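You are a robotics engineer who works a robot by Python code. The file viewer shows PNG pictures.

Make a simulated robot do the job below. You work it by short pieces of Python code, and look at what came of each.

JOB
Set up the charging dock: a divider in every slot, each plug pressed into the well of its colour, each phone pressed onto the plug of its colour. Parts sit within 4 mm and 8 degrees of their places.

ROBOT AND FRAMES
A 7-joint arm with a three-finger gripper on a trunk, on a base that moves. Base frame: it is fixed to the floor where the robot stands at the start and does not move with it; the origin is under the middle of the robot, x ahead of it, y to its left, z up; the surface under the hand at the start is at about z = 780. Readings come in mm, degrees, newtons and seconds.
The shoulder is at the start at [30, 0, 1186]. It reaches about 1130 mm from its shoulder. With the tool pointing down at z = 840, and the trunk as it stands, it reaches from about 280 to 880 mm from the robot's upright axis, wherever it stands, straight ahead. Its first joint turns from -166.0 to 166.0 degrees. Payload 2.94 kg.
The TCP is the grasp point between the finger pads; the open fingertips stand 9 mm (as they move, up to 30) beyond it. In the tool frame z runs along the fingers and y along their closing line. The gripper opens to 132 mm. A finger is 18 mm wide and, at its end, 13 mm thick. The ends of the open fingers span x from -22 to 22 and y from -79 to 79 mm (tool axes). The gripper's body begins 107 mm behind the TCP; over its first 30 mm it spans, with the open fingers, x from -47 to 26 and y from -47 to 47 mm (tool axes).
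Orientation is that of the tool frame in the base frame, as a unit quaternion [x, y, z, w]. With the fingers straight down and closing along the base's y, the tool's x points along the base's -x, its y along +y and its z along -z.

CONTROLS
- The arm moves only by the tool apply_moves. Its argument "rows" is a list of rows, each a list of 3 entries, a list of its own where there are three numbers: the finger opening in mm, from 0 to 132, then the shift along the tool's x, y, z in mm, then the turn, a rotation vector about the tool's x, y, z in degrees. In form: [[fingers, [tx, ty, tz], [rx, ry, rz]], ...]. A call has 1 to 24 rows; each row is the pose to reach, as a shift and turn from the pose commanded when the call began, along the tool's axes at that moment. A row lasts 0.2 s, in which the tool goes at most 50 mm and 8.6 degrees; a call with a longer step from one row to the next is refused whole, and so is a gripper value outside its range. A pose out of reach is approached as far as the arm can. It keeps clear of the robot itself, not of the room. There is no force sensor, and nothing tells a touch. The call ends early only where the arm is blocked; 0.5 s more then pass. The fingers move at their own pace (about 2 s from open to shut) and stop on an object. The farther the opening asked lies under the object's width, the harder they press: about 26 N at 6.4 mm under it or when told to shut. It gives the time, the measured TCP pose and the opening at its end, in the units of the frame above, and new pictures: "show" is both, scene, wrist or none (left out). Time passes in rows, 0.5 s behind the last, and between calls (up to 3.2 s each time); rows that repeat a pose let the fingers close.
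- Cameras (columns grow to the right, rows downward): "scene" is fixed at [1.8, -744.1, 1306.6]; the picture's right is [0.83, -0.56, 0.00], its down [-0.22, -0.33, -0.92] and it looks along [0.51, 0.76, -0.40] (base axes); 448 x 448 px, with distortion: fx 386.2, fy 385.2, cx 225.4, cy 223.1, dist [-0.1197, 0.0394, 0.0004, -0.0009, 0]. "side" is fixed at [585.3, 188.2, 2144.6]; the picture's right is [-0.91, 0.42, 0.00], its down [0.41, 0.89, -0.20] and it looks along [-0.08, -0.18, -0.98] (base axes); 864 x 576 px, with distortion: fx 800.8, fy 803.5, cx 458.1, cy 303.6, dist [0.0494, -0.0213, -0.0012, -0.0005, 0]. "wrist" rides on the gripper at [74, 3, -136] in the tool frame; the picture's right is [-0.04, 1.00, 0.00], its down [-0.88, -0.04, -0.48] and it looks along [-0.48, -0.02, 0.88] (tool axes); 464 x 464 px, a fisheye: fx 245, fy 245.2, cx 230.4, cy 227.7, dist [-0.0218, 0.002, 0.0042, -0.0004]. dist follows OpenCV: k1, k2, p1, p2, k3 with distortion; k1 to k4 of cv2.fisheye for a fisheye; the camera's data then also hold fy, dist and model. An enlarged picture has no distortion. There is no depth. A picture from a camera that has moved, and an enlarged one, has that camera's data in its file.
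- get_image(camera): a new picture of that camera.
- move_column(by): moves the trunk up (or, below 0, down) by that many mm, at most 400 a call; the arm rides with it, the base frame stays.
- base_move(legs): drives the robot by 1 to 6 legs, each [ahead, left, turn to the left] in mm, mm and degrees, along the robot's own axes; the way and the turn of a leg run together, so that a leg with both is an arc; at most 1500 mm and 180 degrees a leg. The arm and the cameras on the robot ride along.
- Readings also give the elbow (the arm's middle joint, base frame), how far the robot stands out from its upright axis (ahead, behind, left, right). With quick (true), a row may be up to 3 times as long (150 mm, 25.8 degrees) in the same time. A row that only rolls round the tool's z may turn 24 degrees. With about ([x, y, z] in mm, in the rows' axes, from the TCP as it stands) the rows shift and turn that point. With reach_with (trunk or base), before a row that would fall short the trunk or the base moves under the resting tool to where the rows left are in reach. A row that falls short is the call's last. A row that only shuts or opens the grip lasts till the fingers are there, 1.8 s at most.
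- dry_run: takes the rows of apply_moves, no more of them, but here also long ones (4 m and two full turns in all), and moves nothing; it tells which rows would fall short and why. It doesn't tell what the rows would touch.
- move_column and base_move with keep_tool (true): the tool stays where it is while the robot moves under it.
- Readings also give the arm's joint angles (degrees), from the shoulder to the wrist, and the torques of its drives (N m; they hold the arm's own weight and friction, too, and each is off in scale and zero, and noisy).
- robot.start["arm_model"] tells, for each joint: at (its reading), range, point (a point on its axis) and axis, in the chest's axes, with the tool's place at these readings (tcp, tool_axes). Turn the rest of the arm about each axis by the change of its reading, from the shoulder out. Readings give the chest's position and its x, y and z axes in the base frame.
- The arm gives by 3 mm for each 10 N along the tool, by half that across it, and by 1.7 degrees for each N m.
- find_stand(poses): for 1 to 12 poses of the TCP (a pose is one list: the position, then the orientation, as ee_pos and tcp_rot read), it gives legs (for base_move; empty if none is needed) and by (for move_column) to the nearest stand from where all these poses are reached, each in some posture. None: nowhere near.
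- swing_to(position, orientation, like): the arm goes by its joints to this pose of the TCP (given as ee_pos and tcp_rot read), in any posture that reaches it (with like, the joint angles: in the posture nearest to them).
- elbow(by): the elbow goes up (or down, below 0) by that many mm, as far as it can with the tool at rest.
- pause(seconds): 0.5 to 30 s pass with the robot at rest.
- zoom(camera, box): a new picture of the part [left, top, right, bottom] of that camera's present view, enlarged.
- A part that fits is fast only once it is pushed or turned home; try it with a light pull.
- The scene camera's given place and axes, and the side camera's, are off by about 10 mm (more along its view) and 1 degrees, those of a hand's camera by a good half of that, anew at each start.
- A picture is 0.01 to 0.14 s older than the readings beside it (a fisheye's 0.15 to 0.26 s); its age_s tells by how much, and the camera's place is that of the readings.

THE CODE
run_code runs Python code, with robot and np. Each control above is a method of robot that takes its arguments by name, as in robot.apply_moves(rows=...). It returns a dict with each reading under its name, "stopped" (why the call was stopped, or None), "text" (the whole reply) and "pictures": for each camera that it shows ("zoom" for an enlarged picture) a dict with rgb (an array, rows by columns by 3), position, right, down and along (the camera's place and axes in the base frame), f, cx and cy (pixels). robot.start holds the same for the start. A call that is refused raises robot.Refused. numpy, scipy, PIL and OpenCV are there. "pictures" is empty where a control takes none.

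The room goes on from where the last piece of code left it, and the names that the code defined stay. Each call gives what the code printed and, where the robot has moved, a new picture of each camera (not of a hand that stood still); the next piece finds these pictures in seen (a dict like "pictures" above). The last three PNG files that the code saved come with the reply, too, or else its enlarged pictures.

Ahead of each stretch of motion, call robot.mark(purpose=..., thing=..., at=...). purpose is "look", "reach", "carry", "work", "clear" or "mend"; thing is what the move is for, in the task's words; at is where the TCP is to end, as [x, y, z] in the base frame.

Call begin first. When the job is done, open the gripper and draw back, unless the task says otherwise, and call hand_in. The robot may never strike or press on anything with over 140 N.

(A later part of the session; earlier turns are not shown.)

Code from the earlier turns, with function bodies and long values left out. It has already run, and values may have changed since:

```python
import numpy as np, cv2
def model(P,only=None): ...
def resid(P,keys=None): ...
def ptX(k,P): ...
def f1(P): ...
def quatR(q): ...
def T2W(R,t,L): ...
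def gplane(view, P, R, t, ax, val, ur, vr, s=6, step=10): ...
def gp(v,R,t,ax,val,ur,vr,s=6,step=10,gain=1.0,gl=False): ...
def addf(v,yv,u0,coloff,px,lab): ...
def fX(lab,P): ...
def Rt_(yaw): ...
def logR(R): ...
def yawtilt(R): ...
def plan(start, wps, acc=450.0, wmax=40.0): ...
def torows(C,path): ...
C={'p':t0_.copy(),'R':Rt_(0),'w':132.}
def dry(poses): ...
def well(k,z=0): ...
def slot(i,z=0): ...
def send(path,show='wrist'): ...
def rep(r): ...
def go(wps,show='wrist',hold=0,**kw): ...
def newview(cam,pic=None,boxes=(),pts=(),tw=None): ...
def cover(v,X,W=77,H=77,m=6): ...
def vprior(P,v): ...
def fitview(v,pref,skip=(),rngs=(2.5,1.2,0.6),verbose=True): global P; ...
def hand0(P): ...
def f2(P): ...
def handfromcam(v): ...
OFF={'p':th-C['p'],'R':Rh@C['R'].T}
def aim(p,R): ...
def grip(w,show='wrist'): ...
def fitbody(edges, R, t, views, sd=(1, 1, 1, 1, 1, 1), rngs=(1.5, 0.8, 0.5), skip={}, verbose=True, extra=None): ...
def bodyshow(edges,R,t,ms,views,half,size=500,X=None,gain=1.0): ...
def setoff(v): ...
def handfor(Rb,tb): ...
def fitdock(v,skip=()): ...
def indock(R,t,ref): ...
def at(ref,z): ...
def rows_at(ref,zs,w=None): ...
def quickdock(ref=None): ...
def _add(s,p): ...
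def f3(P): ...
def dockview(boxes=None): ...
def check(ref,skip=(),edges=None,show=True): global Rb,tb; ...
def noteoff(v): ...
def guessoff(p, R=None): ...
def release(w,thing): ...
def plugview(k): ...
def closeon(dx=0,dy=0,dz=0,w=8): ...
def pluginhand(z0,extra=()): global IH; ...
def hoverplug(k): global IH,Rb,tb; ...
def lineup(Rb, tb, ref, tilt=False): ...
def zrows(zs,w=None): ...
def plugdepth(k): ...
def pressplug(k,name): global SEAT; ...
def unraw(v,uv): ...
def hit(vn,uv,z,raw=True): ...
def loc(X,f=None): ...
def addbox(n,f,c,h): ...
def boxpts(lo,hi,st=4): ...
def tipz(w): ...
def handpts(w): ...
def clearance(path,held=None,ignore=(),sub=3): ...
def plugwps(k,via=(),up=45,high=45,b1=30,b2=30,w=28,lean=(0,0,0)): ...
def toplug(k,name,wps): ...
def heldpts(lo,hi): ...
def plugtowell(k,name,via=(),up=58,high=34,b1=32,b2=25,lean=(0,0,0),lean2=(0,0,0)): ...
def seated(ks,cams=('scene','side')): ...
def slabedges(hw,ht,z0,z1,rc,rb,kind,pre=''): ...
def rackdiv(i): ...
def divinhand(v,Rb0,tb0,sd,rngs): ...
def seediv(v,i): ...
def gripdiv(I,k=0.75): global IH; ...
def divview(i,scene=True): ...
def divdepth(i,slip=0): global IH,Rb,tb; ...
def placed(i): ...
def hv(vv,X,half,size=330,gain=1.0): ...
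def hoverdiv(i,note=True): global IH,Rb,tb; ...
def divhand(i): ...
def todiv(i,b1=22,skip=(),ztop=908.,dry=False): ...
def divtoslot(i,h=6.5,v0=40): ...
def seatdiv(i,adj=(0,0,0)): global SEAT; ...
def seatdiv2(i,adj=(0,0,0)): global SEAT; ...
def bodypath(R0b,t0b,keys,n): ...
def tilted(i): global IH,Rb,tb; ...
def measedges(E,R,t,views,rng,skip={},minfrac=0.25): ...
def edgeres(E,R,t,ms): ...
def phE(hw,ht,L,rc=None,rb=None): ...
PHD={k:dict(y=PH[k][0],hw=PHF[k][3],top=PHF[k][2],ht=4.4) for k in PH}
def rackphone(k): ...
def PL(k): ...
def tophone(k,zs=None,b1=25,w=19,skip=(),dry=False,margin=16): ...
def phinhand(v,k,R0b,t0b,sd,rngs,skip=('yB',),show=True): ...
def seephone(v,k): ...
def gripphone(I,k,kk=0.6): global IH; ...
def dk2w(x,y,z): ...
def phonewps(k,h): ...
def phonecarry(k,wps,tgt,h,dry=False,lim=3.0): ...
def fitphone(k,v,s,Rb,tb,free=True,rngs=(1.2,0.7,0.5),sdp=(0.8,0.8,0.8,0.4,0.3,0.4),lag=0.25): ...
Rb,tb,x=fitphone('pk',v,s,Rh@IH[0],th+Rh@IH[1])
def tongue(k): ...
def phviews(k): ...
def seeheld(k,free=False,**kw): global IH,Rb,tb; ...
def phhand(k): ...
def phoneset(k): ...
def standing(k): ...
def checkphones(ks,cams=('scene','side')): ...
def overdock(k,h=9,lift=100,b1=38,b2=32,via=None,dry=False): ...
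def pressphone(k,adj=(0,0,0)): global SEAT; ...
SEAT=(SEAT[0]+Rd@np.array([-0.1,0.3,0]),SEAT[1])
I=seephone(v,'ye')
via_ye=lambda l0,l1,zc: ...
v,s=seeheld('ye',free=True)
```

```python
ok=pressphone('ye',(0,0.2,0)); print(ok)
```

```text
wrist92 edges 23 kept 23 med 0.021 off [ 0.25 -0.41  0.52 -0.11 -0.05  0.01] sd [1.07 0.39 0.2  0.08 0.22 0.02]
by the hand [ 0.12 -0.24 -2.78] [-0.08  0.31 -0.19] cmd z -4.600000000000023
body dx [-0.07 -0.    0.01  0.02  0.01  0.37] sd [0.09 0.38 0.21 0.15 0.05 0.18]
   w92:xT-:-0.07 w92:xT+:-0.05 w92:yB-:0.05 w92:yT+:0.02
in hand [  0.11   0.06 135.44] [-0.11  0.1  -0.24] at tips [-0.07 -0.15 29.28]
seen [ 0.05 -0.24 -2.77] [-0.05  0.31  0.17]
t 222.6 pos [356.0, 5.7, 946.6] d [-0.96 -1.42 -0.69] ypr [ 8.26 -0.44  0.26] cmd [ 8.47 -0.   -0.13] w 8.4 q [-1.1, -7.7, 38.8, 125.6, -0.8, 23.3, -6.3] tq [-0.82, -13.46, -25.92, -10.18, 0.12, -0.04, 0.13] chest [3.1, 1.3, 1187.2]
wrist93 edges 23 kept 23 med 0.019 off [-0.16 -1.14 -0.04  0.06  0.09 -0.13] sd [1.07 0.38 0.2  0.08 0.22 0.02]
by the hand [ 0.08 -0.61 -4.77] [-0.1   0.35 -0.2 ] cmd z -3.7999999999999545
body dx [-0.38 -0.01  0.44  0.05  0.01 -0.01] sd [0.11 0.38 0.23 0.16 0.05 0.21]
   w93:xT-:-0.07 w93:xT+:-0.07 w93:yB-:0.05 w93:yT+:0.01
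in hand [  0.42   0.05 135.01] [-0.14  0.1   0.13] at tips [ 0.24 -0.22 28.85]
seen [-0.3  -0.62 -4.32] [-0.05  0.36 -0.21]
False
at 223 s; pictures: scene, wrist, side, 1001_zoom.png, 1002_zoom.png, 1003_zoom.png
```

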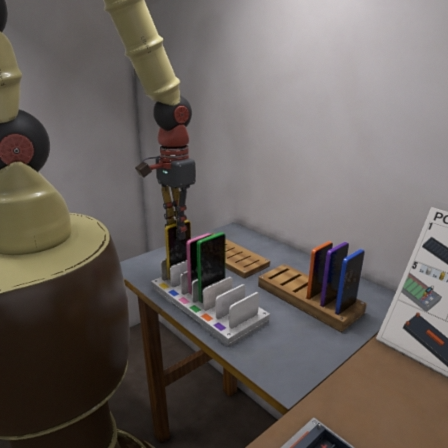

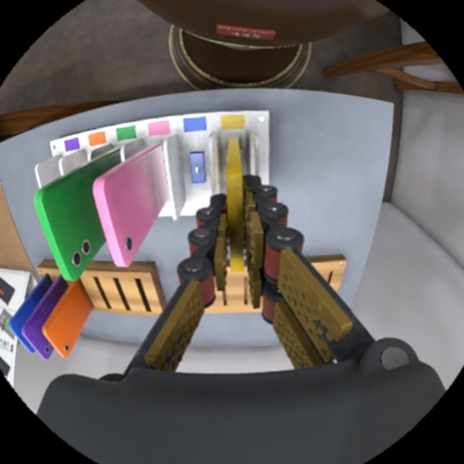

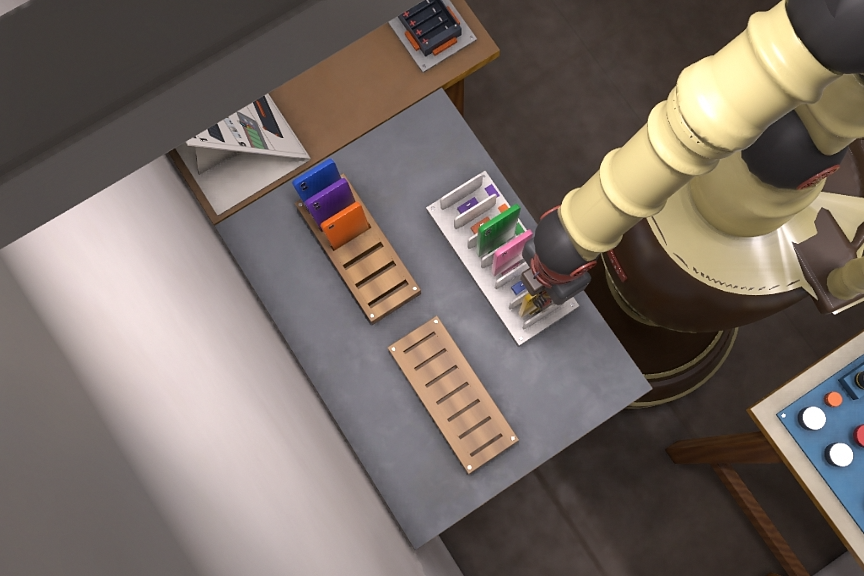

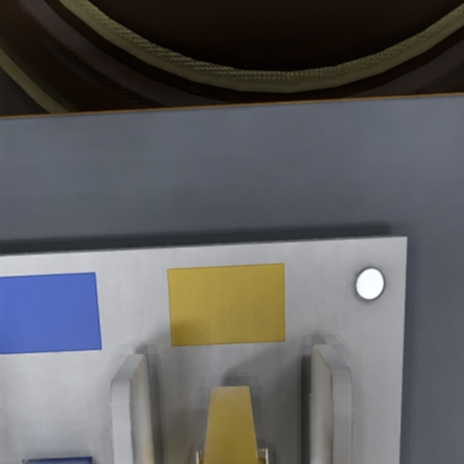

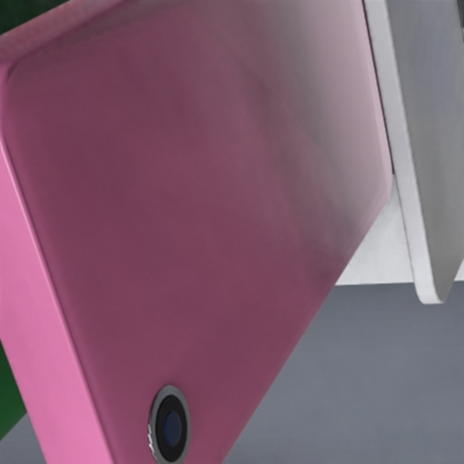

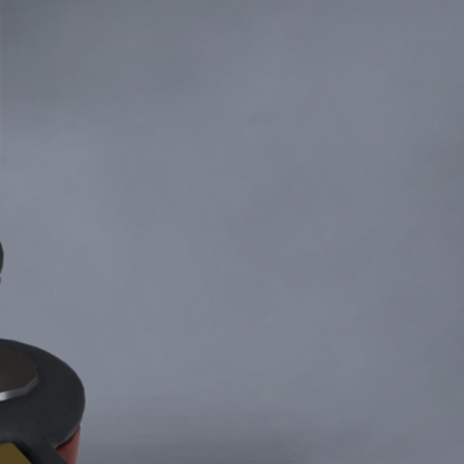

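```python
robot.mark(purpose='work',thing='yellow phone',at=[float(q) for q in SEAT[0]+OFF['p']-[0,0,4.5]])
r=send(zrows([-2.9,-2.8]),None); rep(r); d=phhand('ye')
out,vs=checkphones(['ye'],cams=('scene',))
```

```text
t 223.2 pos [355.6, 5.1, 947.5] d [-1.36 -2.02 -0.79] ypr [ 8.15 -0.11  0.12] cmd [ 8.47 -0.   -0.13] w 8.4 q [-0.8, -7.8, 38.8, 125.7, -0.3, 23.2, -7.1] tq [-0.16, -13.83, -28.81, -11.39, 0.01, 0.03, 0.11] chest [3.4, 1.5, 1187.2]
wrist94 edges 23 kept 23 med 0.022 off [ 0.28 -0.9  -0.4  -0.08 -0.04 -0.  ] sd [1.06 0.38 0.2  0.08 0.22 0.02]
by the hand [ 0.02 -0.59 -4.67] [-0.03  0.21 -0.18] cmd z -2.7999999999999545
body dx [-0.39 -0.01  0.44  0.06  0.01  0.4 ] sd [0.11 0.38 0.23 0.15 0.05 0.21]
   w94:xT-:-0.05 w94:xT+:-0.13 w94:yB-:0.05 w94:yT+:0.01
in hand [  0.43   0.05 135.01] [-0.15  0.1  -0.27] at tips [ 0.25 -0.22 28.85]
seen [-0.36 -0.6  -4.23] [0.03 0.22 0.22]
ye [-0.63  0.2  -4.11] [0.04 0.33 2.17] top over dock 154.04307446370922 rack top 123.1 ['sc:z+-', 'sc:xT+', 'sc:z-+', 'sc:yT+']
at 223 s; pictures: scene, wrist, side, 1015_zoom.png, 1017_zoom.png, 1018_zoom.png
```

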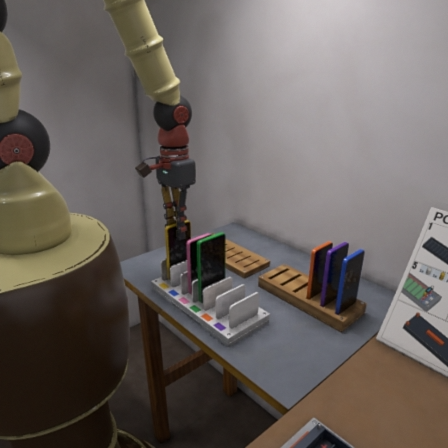

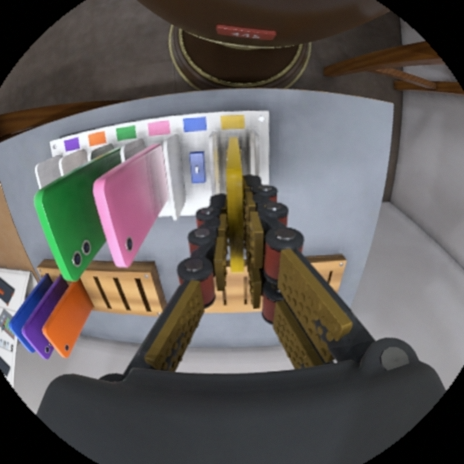

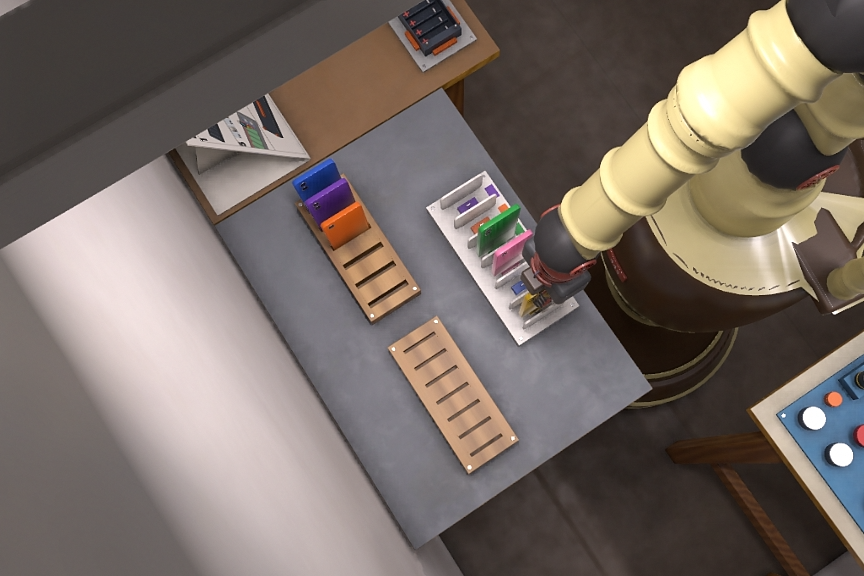

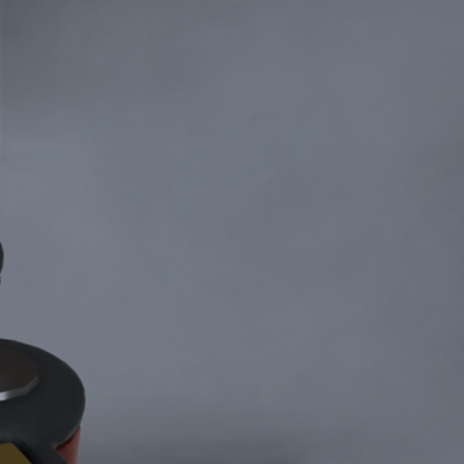

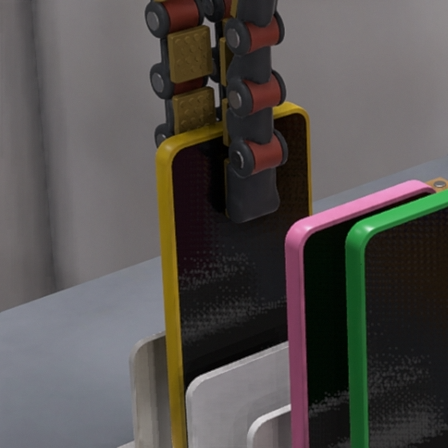

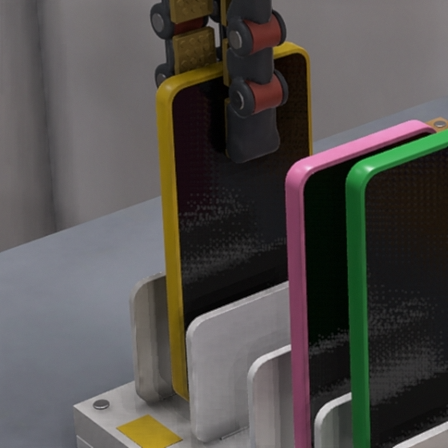

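```python
PHD['ye'].update(top=123.1,rc=7.9)
release(19,'yellow phone'); phoneset('ye')
tophone('or',zs=1018,b1=24,dry=True)
tophone('or',zs=1018,b1=24,dry=True,skip=('inphone_ye','phone_or','phone_pu'))
```

```text
18 [('phone_or', (3.7, 14)), ('inphone_ye', (4.4, 2)), ('phone_pu', (4.8, 15)), ('inphone_gr', (25.6, 7)), ('inphone_pk', (31.2, 7)), ('phone_bl', (44.8, 15)), ('set_6', (59.8, 0))]
18 [('inphone_gr', (25.6, 7)), ('inphone_pk', (31.2, 7)), ('phone_bl', (44.8, 15)), ('set_6', (59.8, 0)), ('set_5', (59.9, 0)), ('set_4', (70.6, 0)), ('phrack', (87.9, 17))]
at 224 s; pictures: scene, wrist, side
```

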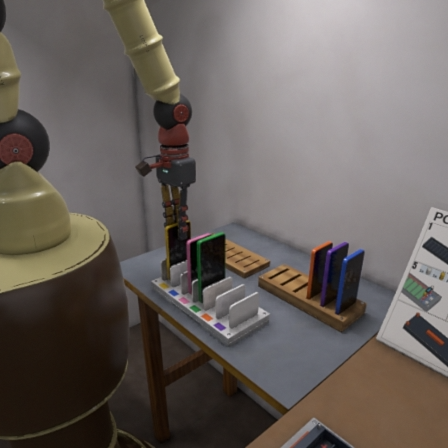

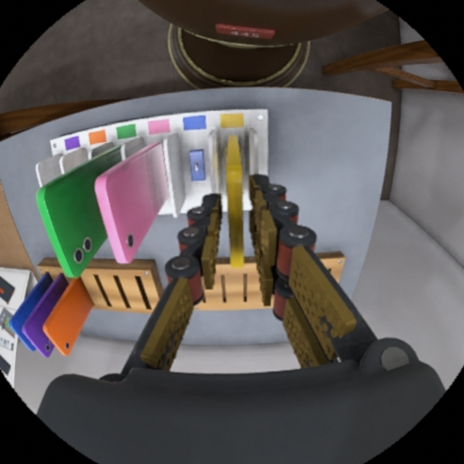

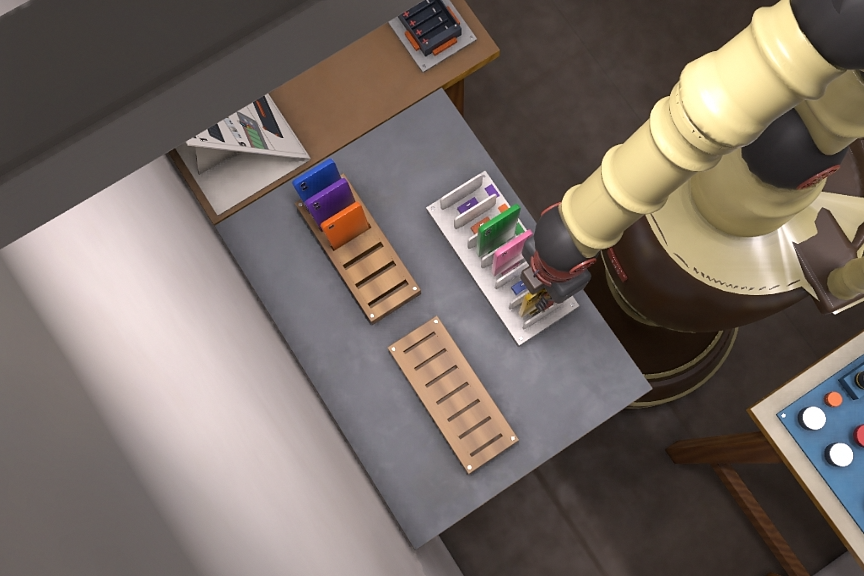

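```python
v=tophone('or',zs=1018,b1=24,margin=23); I=seephone(v,'or')
```

```text
19 [('inphone_ye', (4.5, 2)), ('phone_or', (4.6, 15)), ('phone_pu', (4.8, 16)), ('inphone_gr', (26.8, 7)), ('inphone_pk', (33.1, 7)), ('phone_bl', (44.8, 16)), ('set_5', (59.8, 0))]
19 rows t 229.1 pos [591.9, -234.7, 925.6] d [-2.52  0.97  1.19] ypr [ 8.26 -0.25 -0.21] cmd [ 8.18 -0.12 -0.26] w 19.1 q [22.8, 26.0, 28.4, 85.3, 0.0, 39.7, -31.1] tq [0.08, -24.77, -33.86, -13.33, 0.0, 0.13, 0.02] chest [6.1, -2.2, 1187.6]
body dx [ 0.66  0.11 -0.65  0.08 -0.1  -0.07] sd [0.71 0.29 0.56 0.11 0.26 0.12]
   w95:xT-:-0.03 w95:z--:-0.07 w95:xT+:-0.05 w95:z-+:-0.02 w95:yT+:-0.00
in hand [ -0.66   0.11 140.8 ] [-0.08 -0.1   0.07] at tips [-0.48 -0.06 28.95]
offset [-3.16 -1.33  2.05] [-0.02  0.36  0.26]
at 229 s; pictures: scene, wrist, side, o0.png
```

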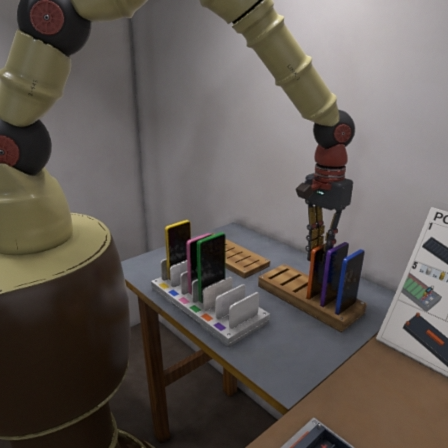

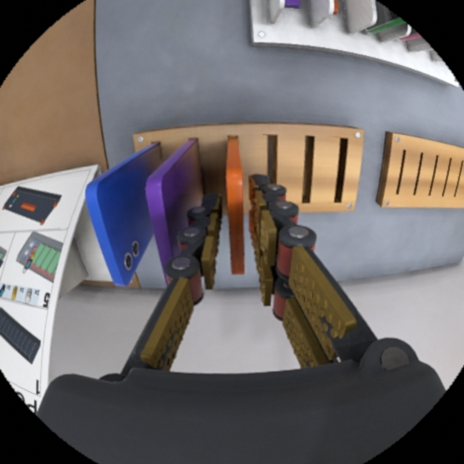

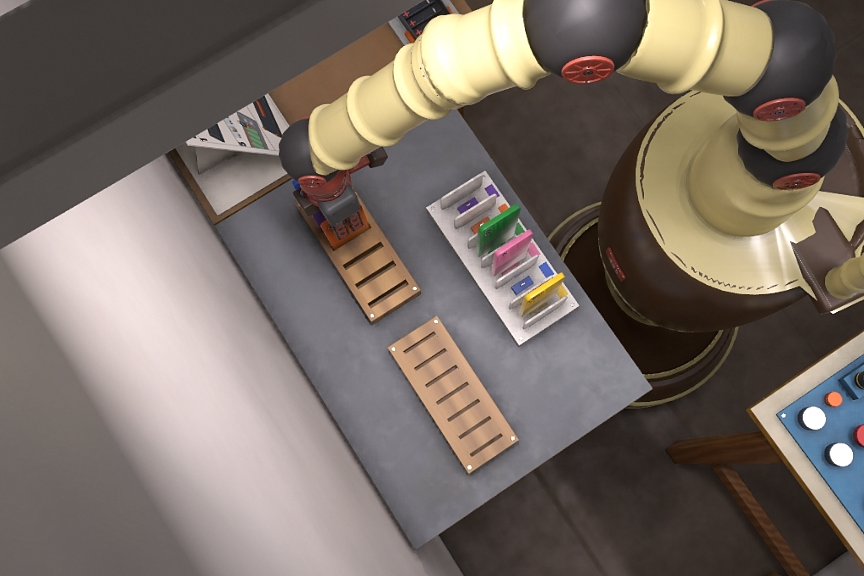

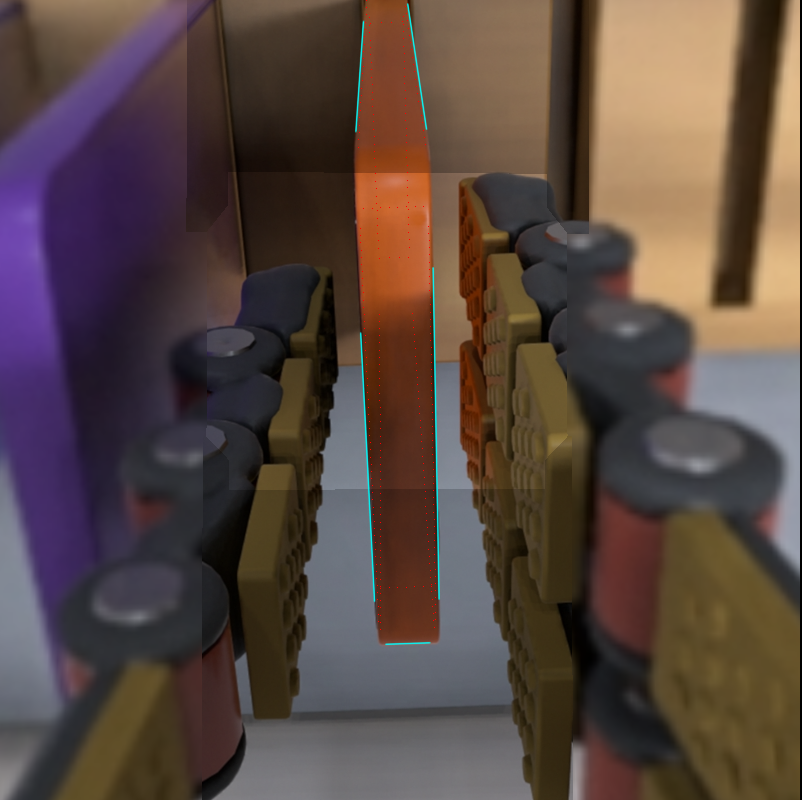

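```python
robot.mark(purpose='reach',thing='orange phone',at=[float(x) for x in C['p']+OFF['p']])
v=gripphone(I,'or')
overdock('or',h=9,lift=100,b1=38,b2=30,dry=True)
```

```text
t 230.1 pos [592.3, -235.1, 925.7] d [-2.12  0.57  1.29] ypr [ 8.38 -0.11  0.01] cmd [ 8.18 -0.12 -0.26] w 8.8 q [22.9, 26.1, 28.3, 85.2, 0.0, 39.9, -31.1] tq [0.21, -25.5, -33.59, -12.9, 0.06, 0.05, -0.01] chest [6.2, -2.3, 1187.6]
body dx [-0.15 -0.78 -0.8  -0.46 -0.06 -0.01] sd [0.45 0.24 0.54 0.1  0.15 0.13]
   w96:xT-:-0.07 w96:z--:0.01 w96:xT+:0.12 w96:z-+:-0.06 w96:yT+:-0.01
in hand [ -0.51  -0.78 141.6 ] [ 0.38 -0.16  0.08] at tips [-0.21 -0.05 29.76]
18 [('phone_pu', (9.9, 0)), ('inphone_gr', (11.7, 17)), ('set_1', (11.9, 13)), ('set_2', (14.8, 17)), ('plug_or', (14.9, 17)), ('dock', (22.8, 17)), ('set_0', (27.4, 9))]
[[ 201.  201.  201.  201.  201.  198.  186.  163.  128.   88.   50.   22.    6.    1.    0.    0.    0.    0.]
 [-171. -171. -171. -171. -171. -169. -163. -150. -132. -111.  -91.  -75.  -67.  -64.  -64.  -64.  -64.  -64.]
 [ -17.  -10.   -1.   11.   33.   59.   75.   81.   82.   82.   82.   80.   71.   53.   36.   28.   24.   23.]]
at 230 s; pictures: scene, wrist, side, o0.png
```

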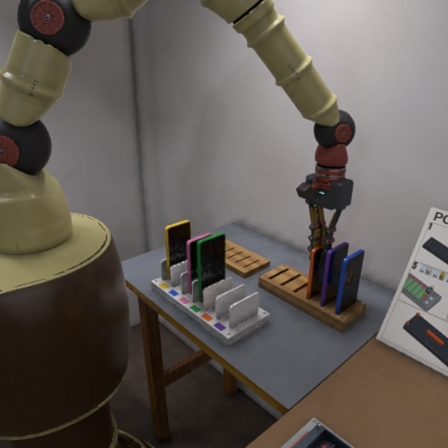

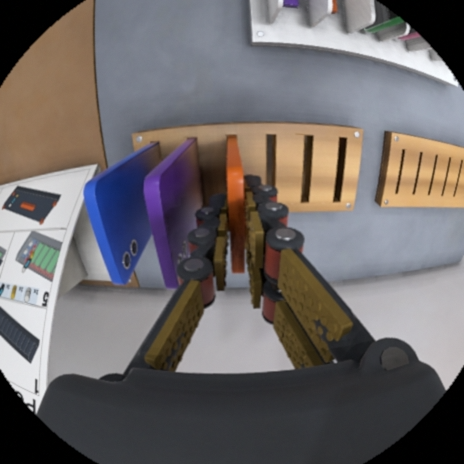

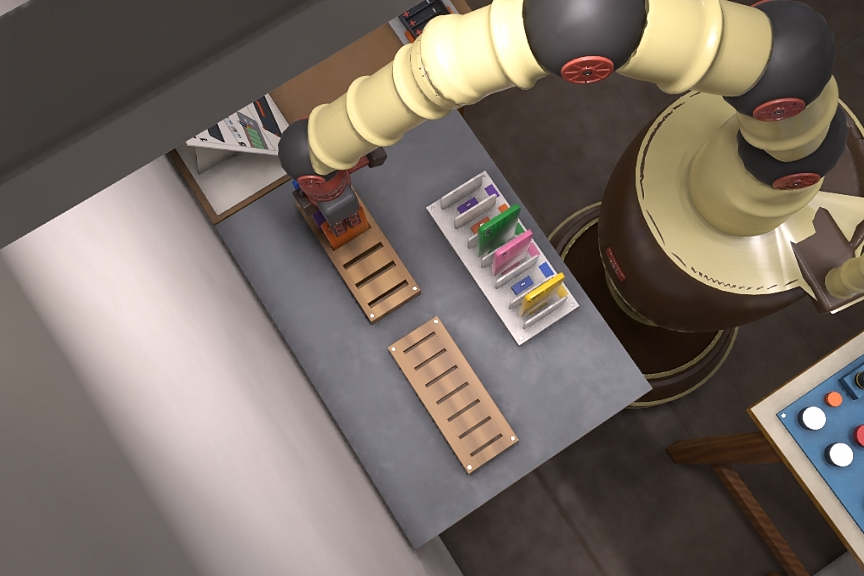

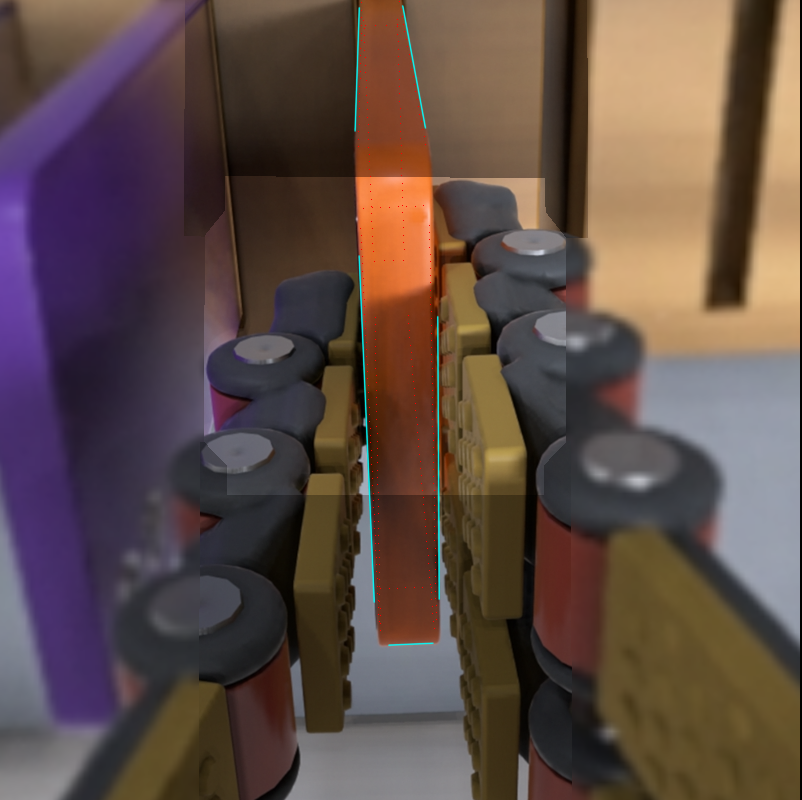

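```python
overdock('or',h=9,lift=100,b1=38,b2=30)
PHD['or']['rc']=7.9
v,s=seeheld('or',free=False)
_R,_t,_x=fitphone('or',v,s,Rb,tb,free=True); print(PL('or'))
```

```text
18 [('phone_pu', (9.9, 0)), ('inphone_gr', (11.7, 17)), ('set_1', (11.9, 13)), ('set_2', (14.8, 17)), ('plug_or', (14.9, 17)), ('dock', (22.8, 17)), ('set_0', (27.4, 9))]
19 rows t 234.7 pos [378.7, -159.2, 966.8] d [-1.58 -0.38  1.35] ypr [ 8.15 -0.24 -0.1 ] cmd [ 8.13 -0.17 -0.18] w 8.5 q [24.8, -3.7, 36.7, 117.8, 0.0, 28.9, -33.0] tq [-0.01, -14.96, -26.49, -10.7, 0.0, -0.06, 0.09] chest [3.1, -1.6, 1189.1]
wrist97 edges 26 kept 26 med 0.026 off [ 0.93  0.5   1.41 -0.04  0.04  0.06] sd [0.83 0.34 0.14 0.06 0.16 0.01]
offset [-1.87 -0.19  2.53] [0.06 0.19 0.16]
by the hand [0.61 0.18 9.24] [-0.46 -0.15 -0.13]
fit [-0.37 -0.05  0.62 -0.15  0.25 -0.08] hw,ht,L,rc [ 35.87   4.38 149.83   7.91] scene shift [ 0.31 -0.1  -0.91]
    w:xT-:-0.05 w:z--:-0.18 w:xT+:-0.03 w:z-+:-0.00 w:yB-:0.03 w:yT+:0.02 s:z+-:0.01 s:xT+:-0.01 s:z-+:-0.02 s:yB-:-0.18 s:yT+:-0.21
    sd of underside [0.07 0.1  0.26] underside at [-0.37 -0.23  9.88] [-0.6   0.1  -0.21]
moved in hand [ 1.03 -0.43 -0.64] tilt [0.52 0.1  0.16]
fit [ 0.04  0.01 -0.01 -0.01  0.03 -0.01] hw,ht,L,rc [ 35.94   4.36 149.44   8.06] scene shift [ 0.16 -0.18 -0.91]
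    w:xT-:-0.02 w:z--:-0.15 w:xT+:-0.01 w:z-+:0.01 w:yB-:0.01 w:yT+:0.01 s:z+-:0.02 s:xT+:0.02 s:z-+:-0.11 s:yB-:-0.01 s:yT+:-0.05
    sd of underside [0.12 0.11 0.34] underside at [-0.4  -0.25 10.28] [-0.61  0.13 -0.22]
149.8442400054779
at 235 s; pictures: scene, wrist, side, o0.png
```

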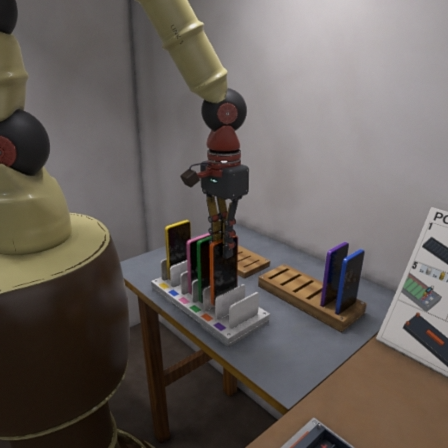

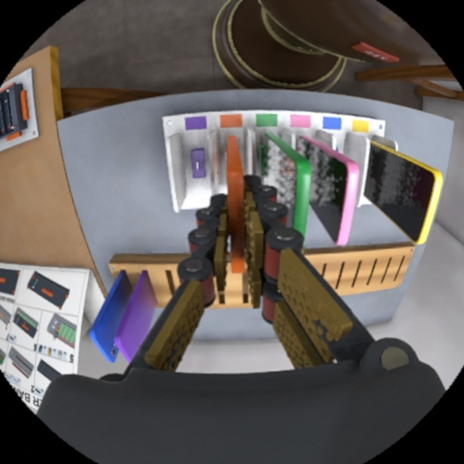

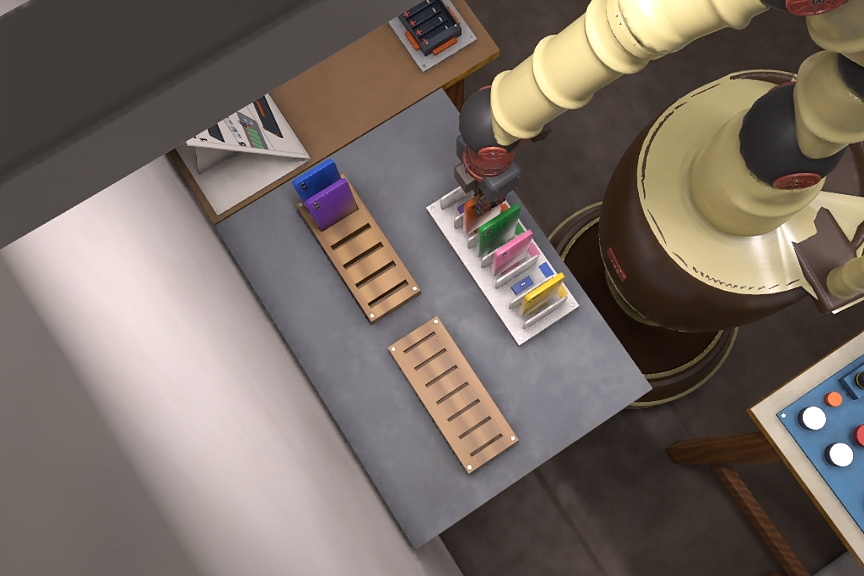

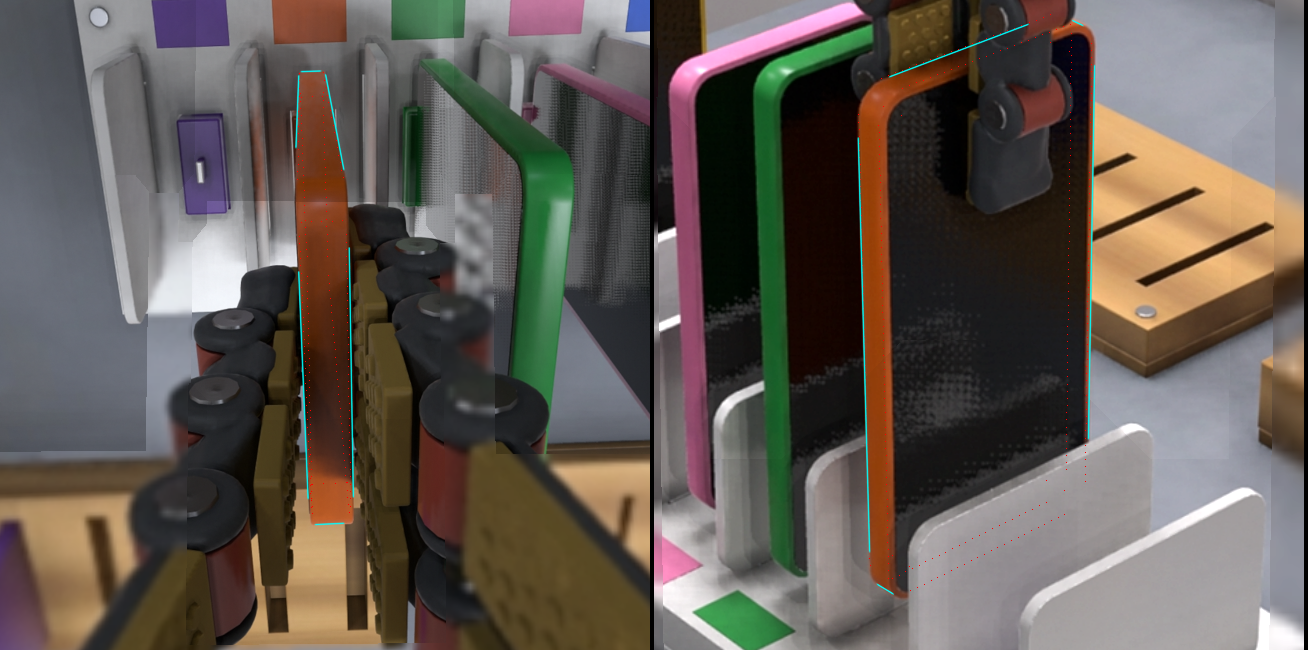

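```python
ok=pressphone('or',(0,0.2,0)); print(ok)
```

```text
wrist98 edges 25 kept 25 med 0.03 off [ 1.43 -2.78  0.53 -0.03  0.32  0.07] sd [0.92 0.39 0.15 0.08 0.19 0.01]
by the hand [-0.04 -0.77 -4.81] [-0.56  0.36 -0.22] cmd z -4.600000000000023
body dx [-0.01 -0.   -0.05 -0.02  0.   -0.25] sd [0.07 0.38 0.2  0.15 0.05 0.19]
   w98:xT-:-0.00 w98:xT+:0.05 w98:yB-:0.01 w98:yT+:0.00
in hand [  0.53  -1.21 141.01] [0.54 0.1  0.41] at tips [ 0.34 -0.16 29.17]
seen [-0.06 -0.77 -4.86] [-0.58  0.36 -0.46]
t 238.3 pos [379.9, -159.2, 951.8] d [-0.72 -0.89  0.03] ypr [ 8.26 -0.25 -0.21] cmd [ 8.34 -0.17 -0.18] w 8.5 q [24.7, -2.5, 37.9, 117.3, 0.0, 26.8, -33.0] tq [0.92, -15.12, -28.37, -11.14, 0.05, 0.24, 0.03] chest [3.4, -1.7, 1189.0]
wrist99 edges 26 kept 24 med 0.029 off [ 0.33 -0.05  0.15 -0.17  0.14  0.04] sd [1.29 0.37 0.14 0.07 0.26 0.01]
by the hand [ 0.05 -0.82 -6.  ] [-0.66  0.12 -0.18] cmd z -3.7999999999999545
body dx [-0.08 -0.03  0.02  0.09  0.01  0.48] sd [0.09 0.38 0.21 0.15 0.05 0.2 ]
   w99:xT-:-0.09 w99:xT+:-0.05 w99:yB-:0.06 w99:yT+:0.01
in hand [  0.6   -1.24 140.94] [ 0.43  0.1  -0.31] at tips [ 0.4 -0.4 29.1]
seen [-0.04 -0.84 -5.98] [-0.57  0.13  0.3 ]
True
at 238 s; pictures: scene, wrist, side, 1069_zoom.png, 1070_zoom.png, 1071_zoom.png
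```

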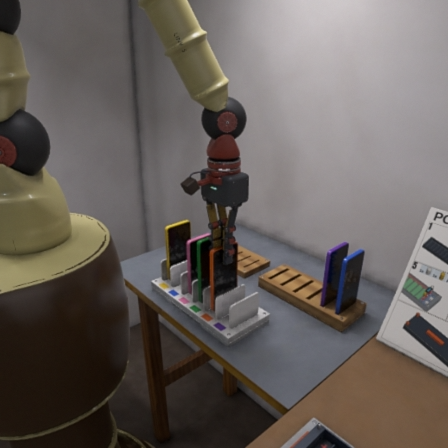

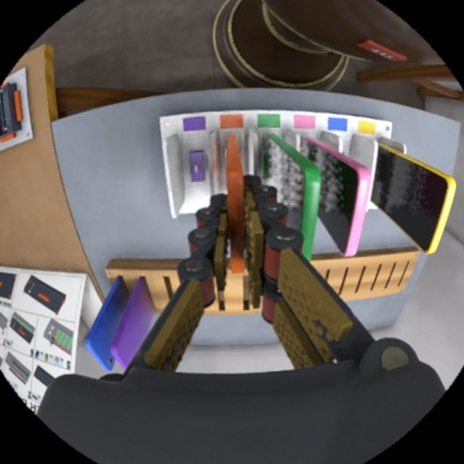

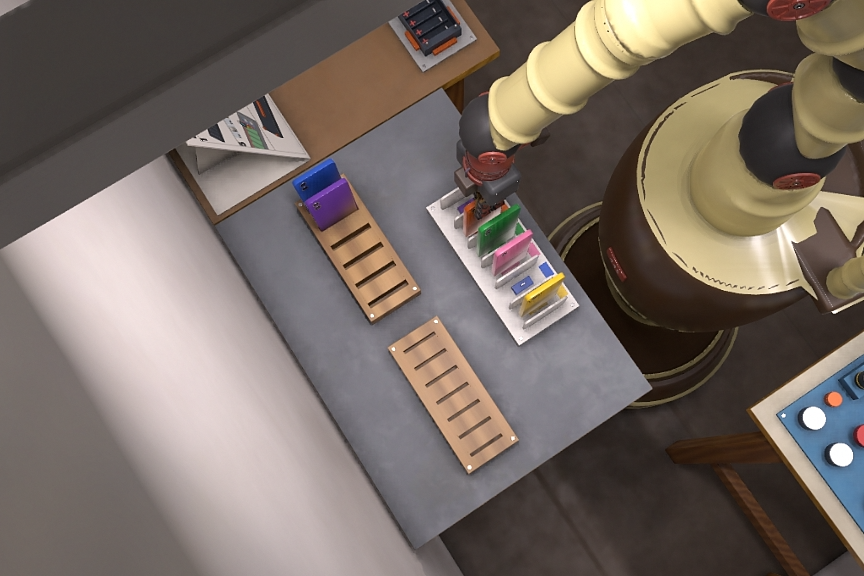

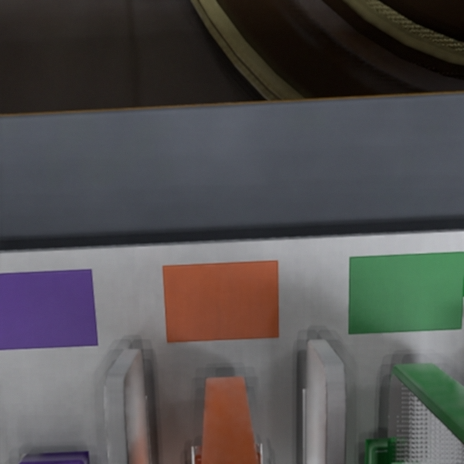

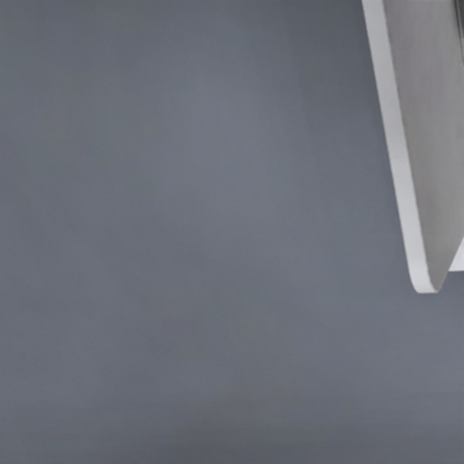

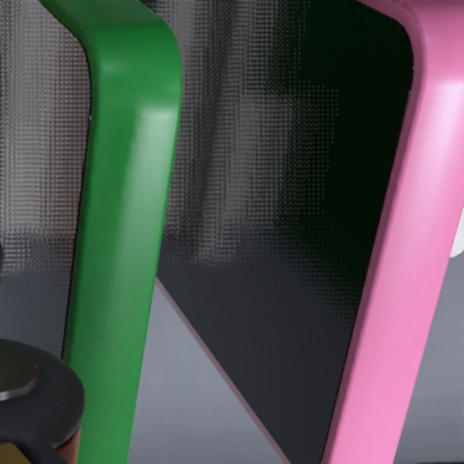

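```python
release(19,'orange phone'); phoneset('or')
tophone('pu',zs=1020,b1=22,margin=20,dry=True)
v=tophone('pu',zs=1020,b1=22,margin=20); I=seephone(v,'pu')
```

```text
17 [('inphone_or', (4.5, 0)), ('phone_pu', (4.6, 13)), ('phone_bl', (4.8, 14)), ('inphone_gr', (6.5, 1)), ('inphone_pk', (48.5, 0)), ('set_2', (63.1, 0)), ('set_1', (63.2, 0))]
17 [('inphone_or', (4.5, 0)), ('phone_pu', (4.6, 13)), ('phone_bl', (4.8, 14)), ('inphone_gr', (6.5, 1)), ('inphone_pk', (48.5, 0)), ('set_2', (63.1, 0)), ('set_1', (63.2, 0))]
17 rows t 243.4 pos [598.6, -278.3, 938.3] d [-1.73 -3.18  1.15] ypr [ 8.15 -0.12 -0.11] cmd [ 8.17 -0.11 -0.26] w 19.7 q [26.1, 27.7, 27.4, 81.3, 0.1, 43.2, -34.4] tq [0.15, -27.09, -33.65, -12.87, 0.0, -0.1, 0.04] chest [6.0, -1.4, 1188.1]
body dx [ 0.58  1.15 -0.78  0.05 -0.11 -0.01] sd [0.74 0.29 0.49 0.1  0.26 0.1 ]
   w00:xT-:-0.01 w00:z--:-0.09 w00:xT+:-0.01 w00:z-+:-0.04 w00:yT+:-0.00
in hand [ -0.58   1.15 153.57] [-0.05 -0.11  0.01] at tips [-0.35  1.05 29.08]
offset [-2.95 -2.54  2.08] [0.01 0.38 0.21]
at 243 s; pictures: scene, wrist, side, o0.png
```

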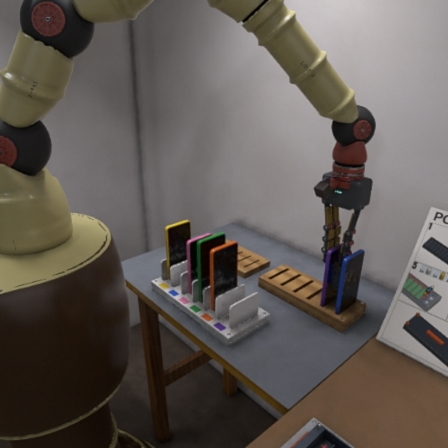

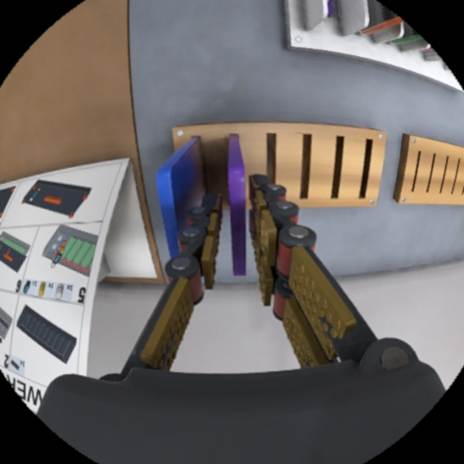

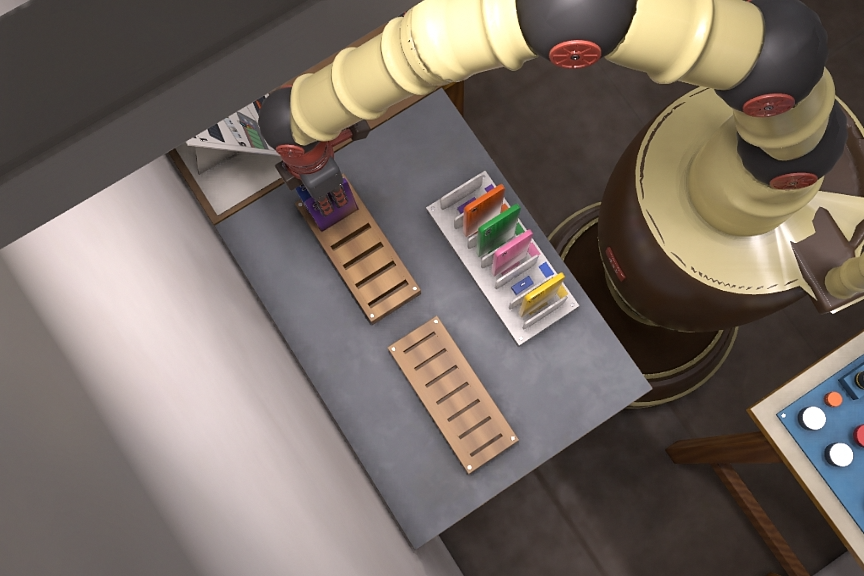

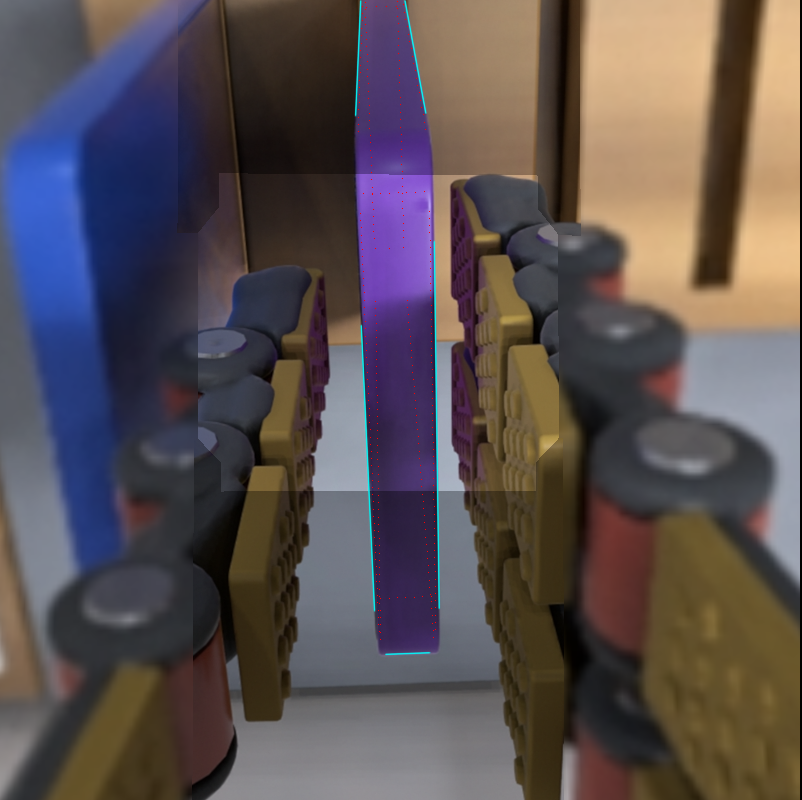

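```python
robot.mark(purpose='reach',thing='purple phone',at=[float(x) for x in C['p']+OFF['p']])
v=gripphone(I,'pu')
overdock('pu',h=9,lift=100,b1=38,b2=30,dry=True)
```

```text
t 244.8 pos [600.2, -275.7, 938.1] d [-0.04 -1.2   0.95] ypr [ 8.15 -0.13 -0.22] cmd [ 8.17 -0.11 -0.26] w 8.8 q [26.0, 28.5, 25.7, 82.6, 0.0, 42.8, -34.2] tq [0.65, -26.31, -33.78, -13.23, 0.17, 0.18, 0.03] chest [6.0, -1.4, 1188.1]
body dx [-0.04 -0.09 -0.36 -0.05 -0.06 -0.09] sd [0.41 0.27 0.41 0.1  0.14 0.1 ]
   w01:xT-:-0.05 w01:z--:-0.03 w01:xT+:-0.02 w01:z-+:-0.05 w01:yT+:-0.00
in hand [ -0.54  -0.09 153.92] [ 0.01 -0.17  0.1 ] at tips [-0.18 -0.08 29.44]
18 [('phone_bl', (10.6, 2)), ('set_0', (12.3, 13)), ('set_1', (14.5, 16)), ('plug_pu', (14.9, 17)), ('inphone_or', (17.3, 17)), ('dock', (22.7, 17)), ('plug_or', (33.5, 17))]
[[ 202.  202.  202.  202.  201.  198.  186.  163.  128.   88.   50.   22.    6.    1.    1.    1.    1.    1.]
 [-210. -210. -210. -210. -209. -208. -202. -190. -172. -151. -131. -117. -109. -106. -106. -106. -106. -106.]
 [ -16.  -10.   -1.   11.   34.   60.   76.   82.   82.   82.   82.   80.   71.   53.   36.   28.   24.   23.]]
at 245 s; pictures: scene, wrist, side, o0.png
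```

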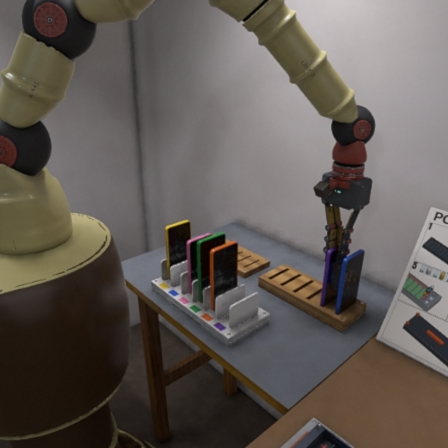

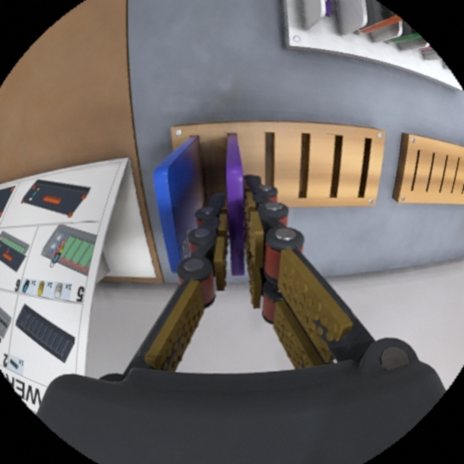

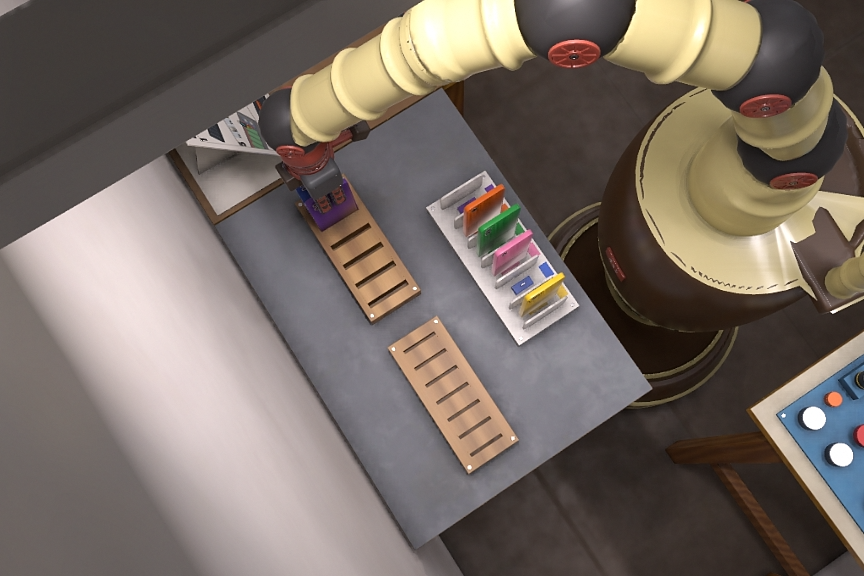

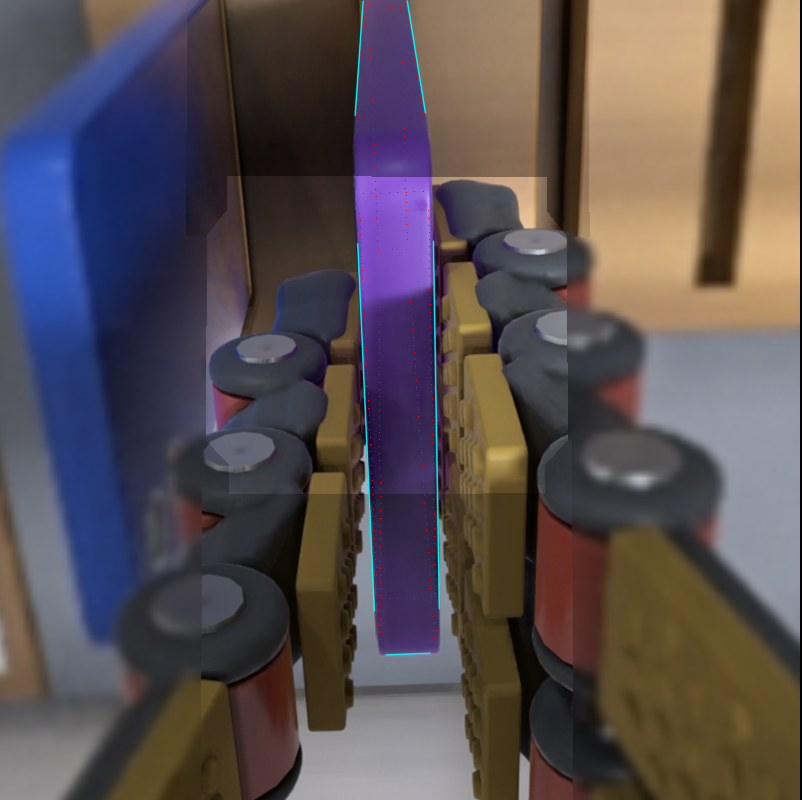

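```python
overdock('pu',h=9,lift=100,b1=38,b2=30)
PHD['pu']['rc']=7.9
v,s=seeheld('pu',free=False)
_R,_t,_x=fitphone('pu',v,s,Rb,tb,free=True); print(PL('pu'))
```

```text
18 [('phone_bl', (10.6, 2)), ('set_0', (12.3, 13)), ('set_1', (14.5, 16)), ('plug_pu', (14.9, 17)), ('inphone_or', (17.3, 17)), ('dock', (22.7, 17)), ('plug_or', (33.5, 17))]
19 rows t 248.7 pos [385.0, -202.0, 980.5] d [-1.44 -1.51  2.67] ypr [ 8.15 -0.12 -0.11] cmd [ 8.08 -0.19 -0.2 ] w 8.4 q [29.8, -1.5, 34.3, 115.2, 0.1, 31.7, -38.1] tq [-0.4, -15.29, -27.92, -12.28, -0.03, 0.05, 0.07] chest [3.3, -0.8, 1188.5]
wrist102 edges 25 kept 25 med 0.021 off [ 0.12 -2.46  0.5   0.02  0.03  0.02] sd [1.09 0.43 0.22 0.08 0.2  0.01]
offset [-2.78 -1.39  2.66] [0.24 0.15 0.22]
by the hand [-0.08  0.1   9.42] [ 0.06 -0.25 -0.14]
fit [-0.04  0.01  0.53 -0.23  0.39 -0.03] hw,ht,L,rc [ 37.63   4.39 162.49   7.9 ] scene shift [-0.02  0.17  0.25]
    w:xT-:-0.02 w:z--:-0.22 w:xT+:-0.01 w:z-+:-0.02 w:yB-:0.00 w:yT+:-0.00 s:z+-:-0.27 s:xT+:0.06 s:z-+:-0.12 s:yB-:-0.08 s:yT+:-0.01
    sd of underside [0.07 0.12 0.24] underside at [-1.24 -0.53  9.95] [-0.17  0.14 -0.17]
moved in hand [ 1.16 -0.63 -0.53] tilt [0.23 0.23 0.13]
fit [-0.13 -0.    0.35  0.01  0.02 -0.03] hw,ht,L,rc [ 37.42   4.36 162.87   7.8 ] scene shift [-0.02  0.06  0.09]
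    w:xT-:-0.00 w:z--:-0.20 w:xT+:0.00 w:z-+:-0.01 w:yB-:-0.00 w:yT+:-0.00 s:z+-:-0.09 s:xT+:0.00 s:z-+:-0.03 s:yB-:-0.22 s:yT+:0.02
    sd of underside [0.14 0.13 0.39] underside at [-1.43 -0.51  9.92] [-0.16  0.16 -0.2 ]
162.48741551453998
at 249 s; pictures: scene, wrist, side, o0.png
```

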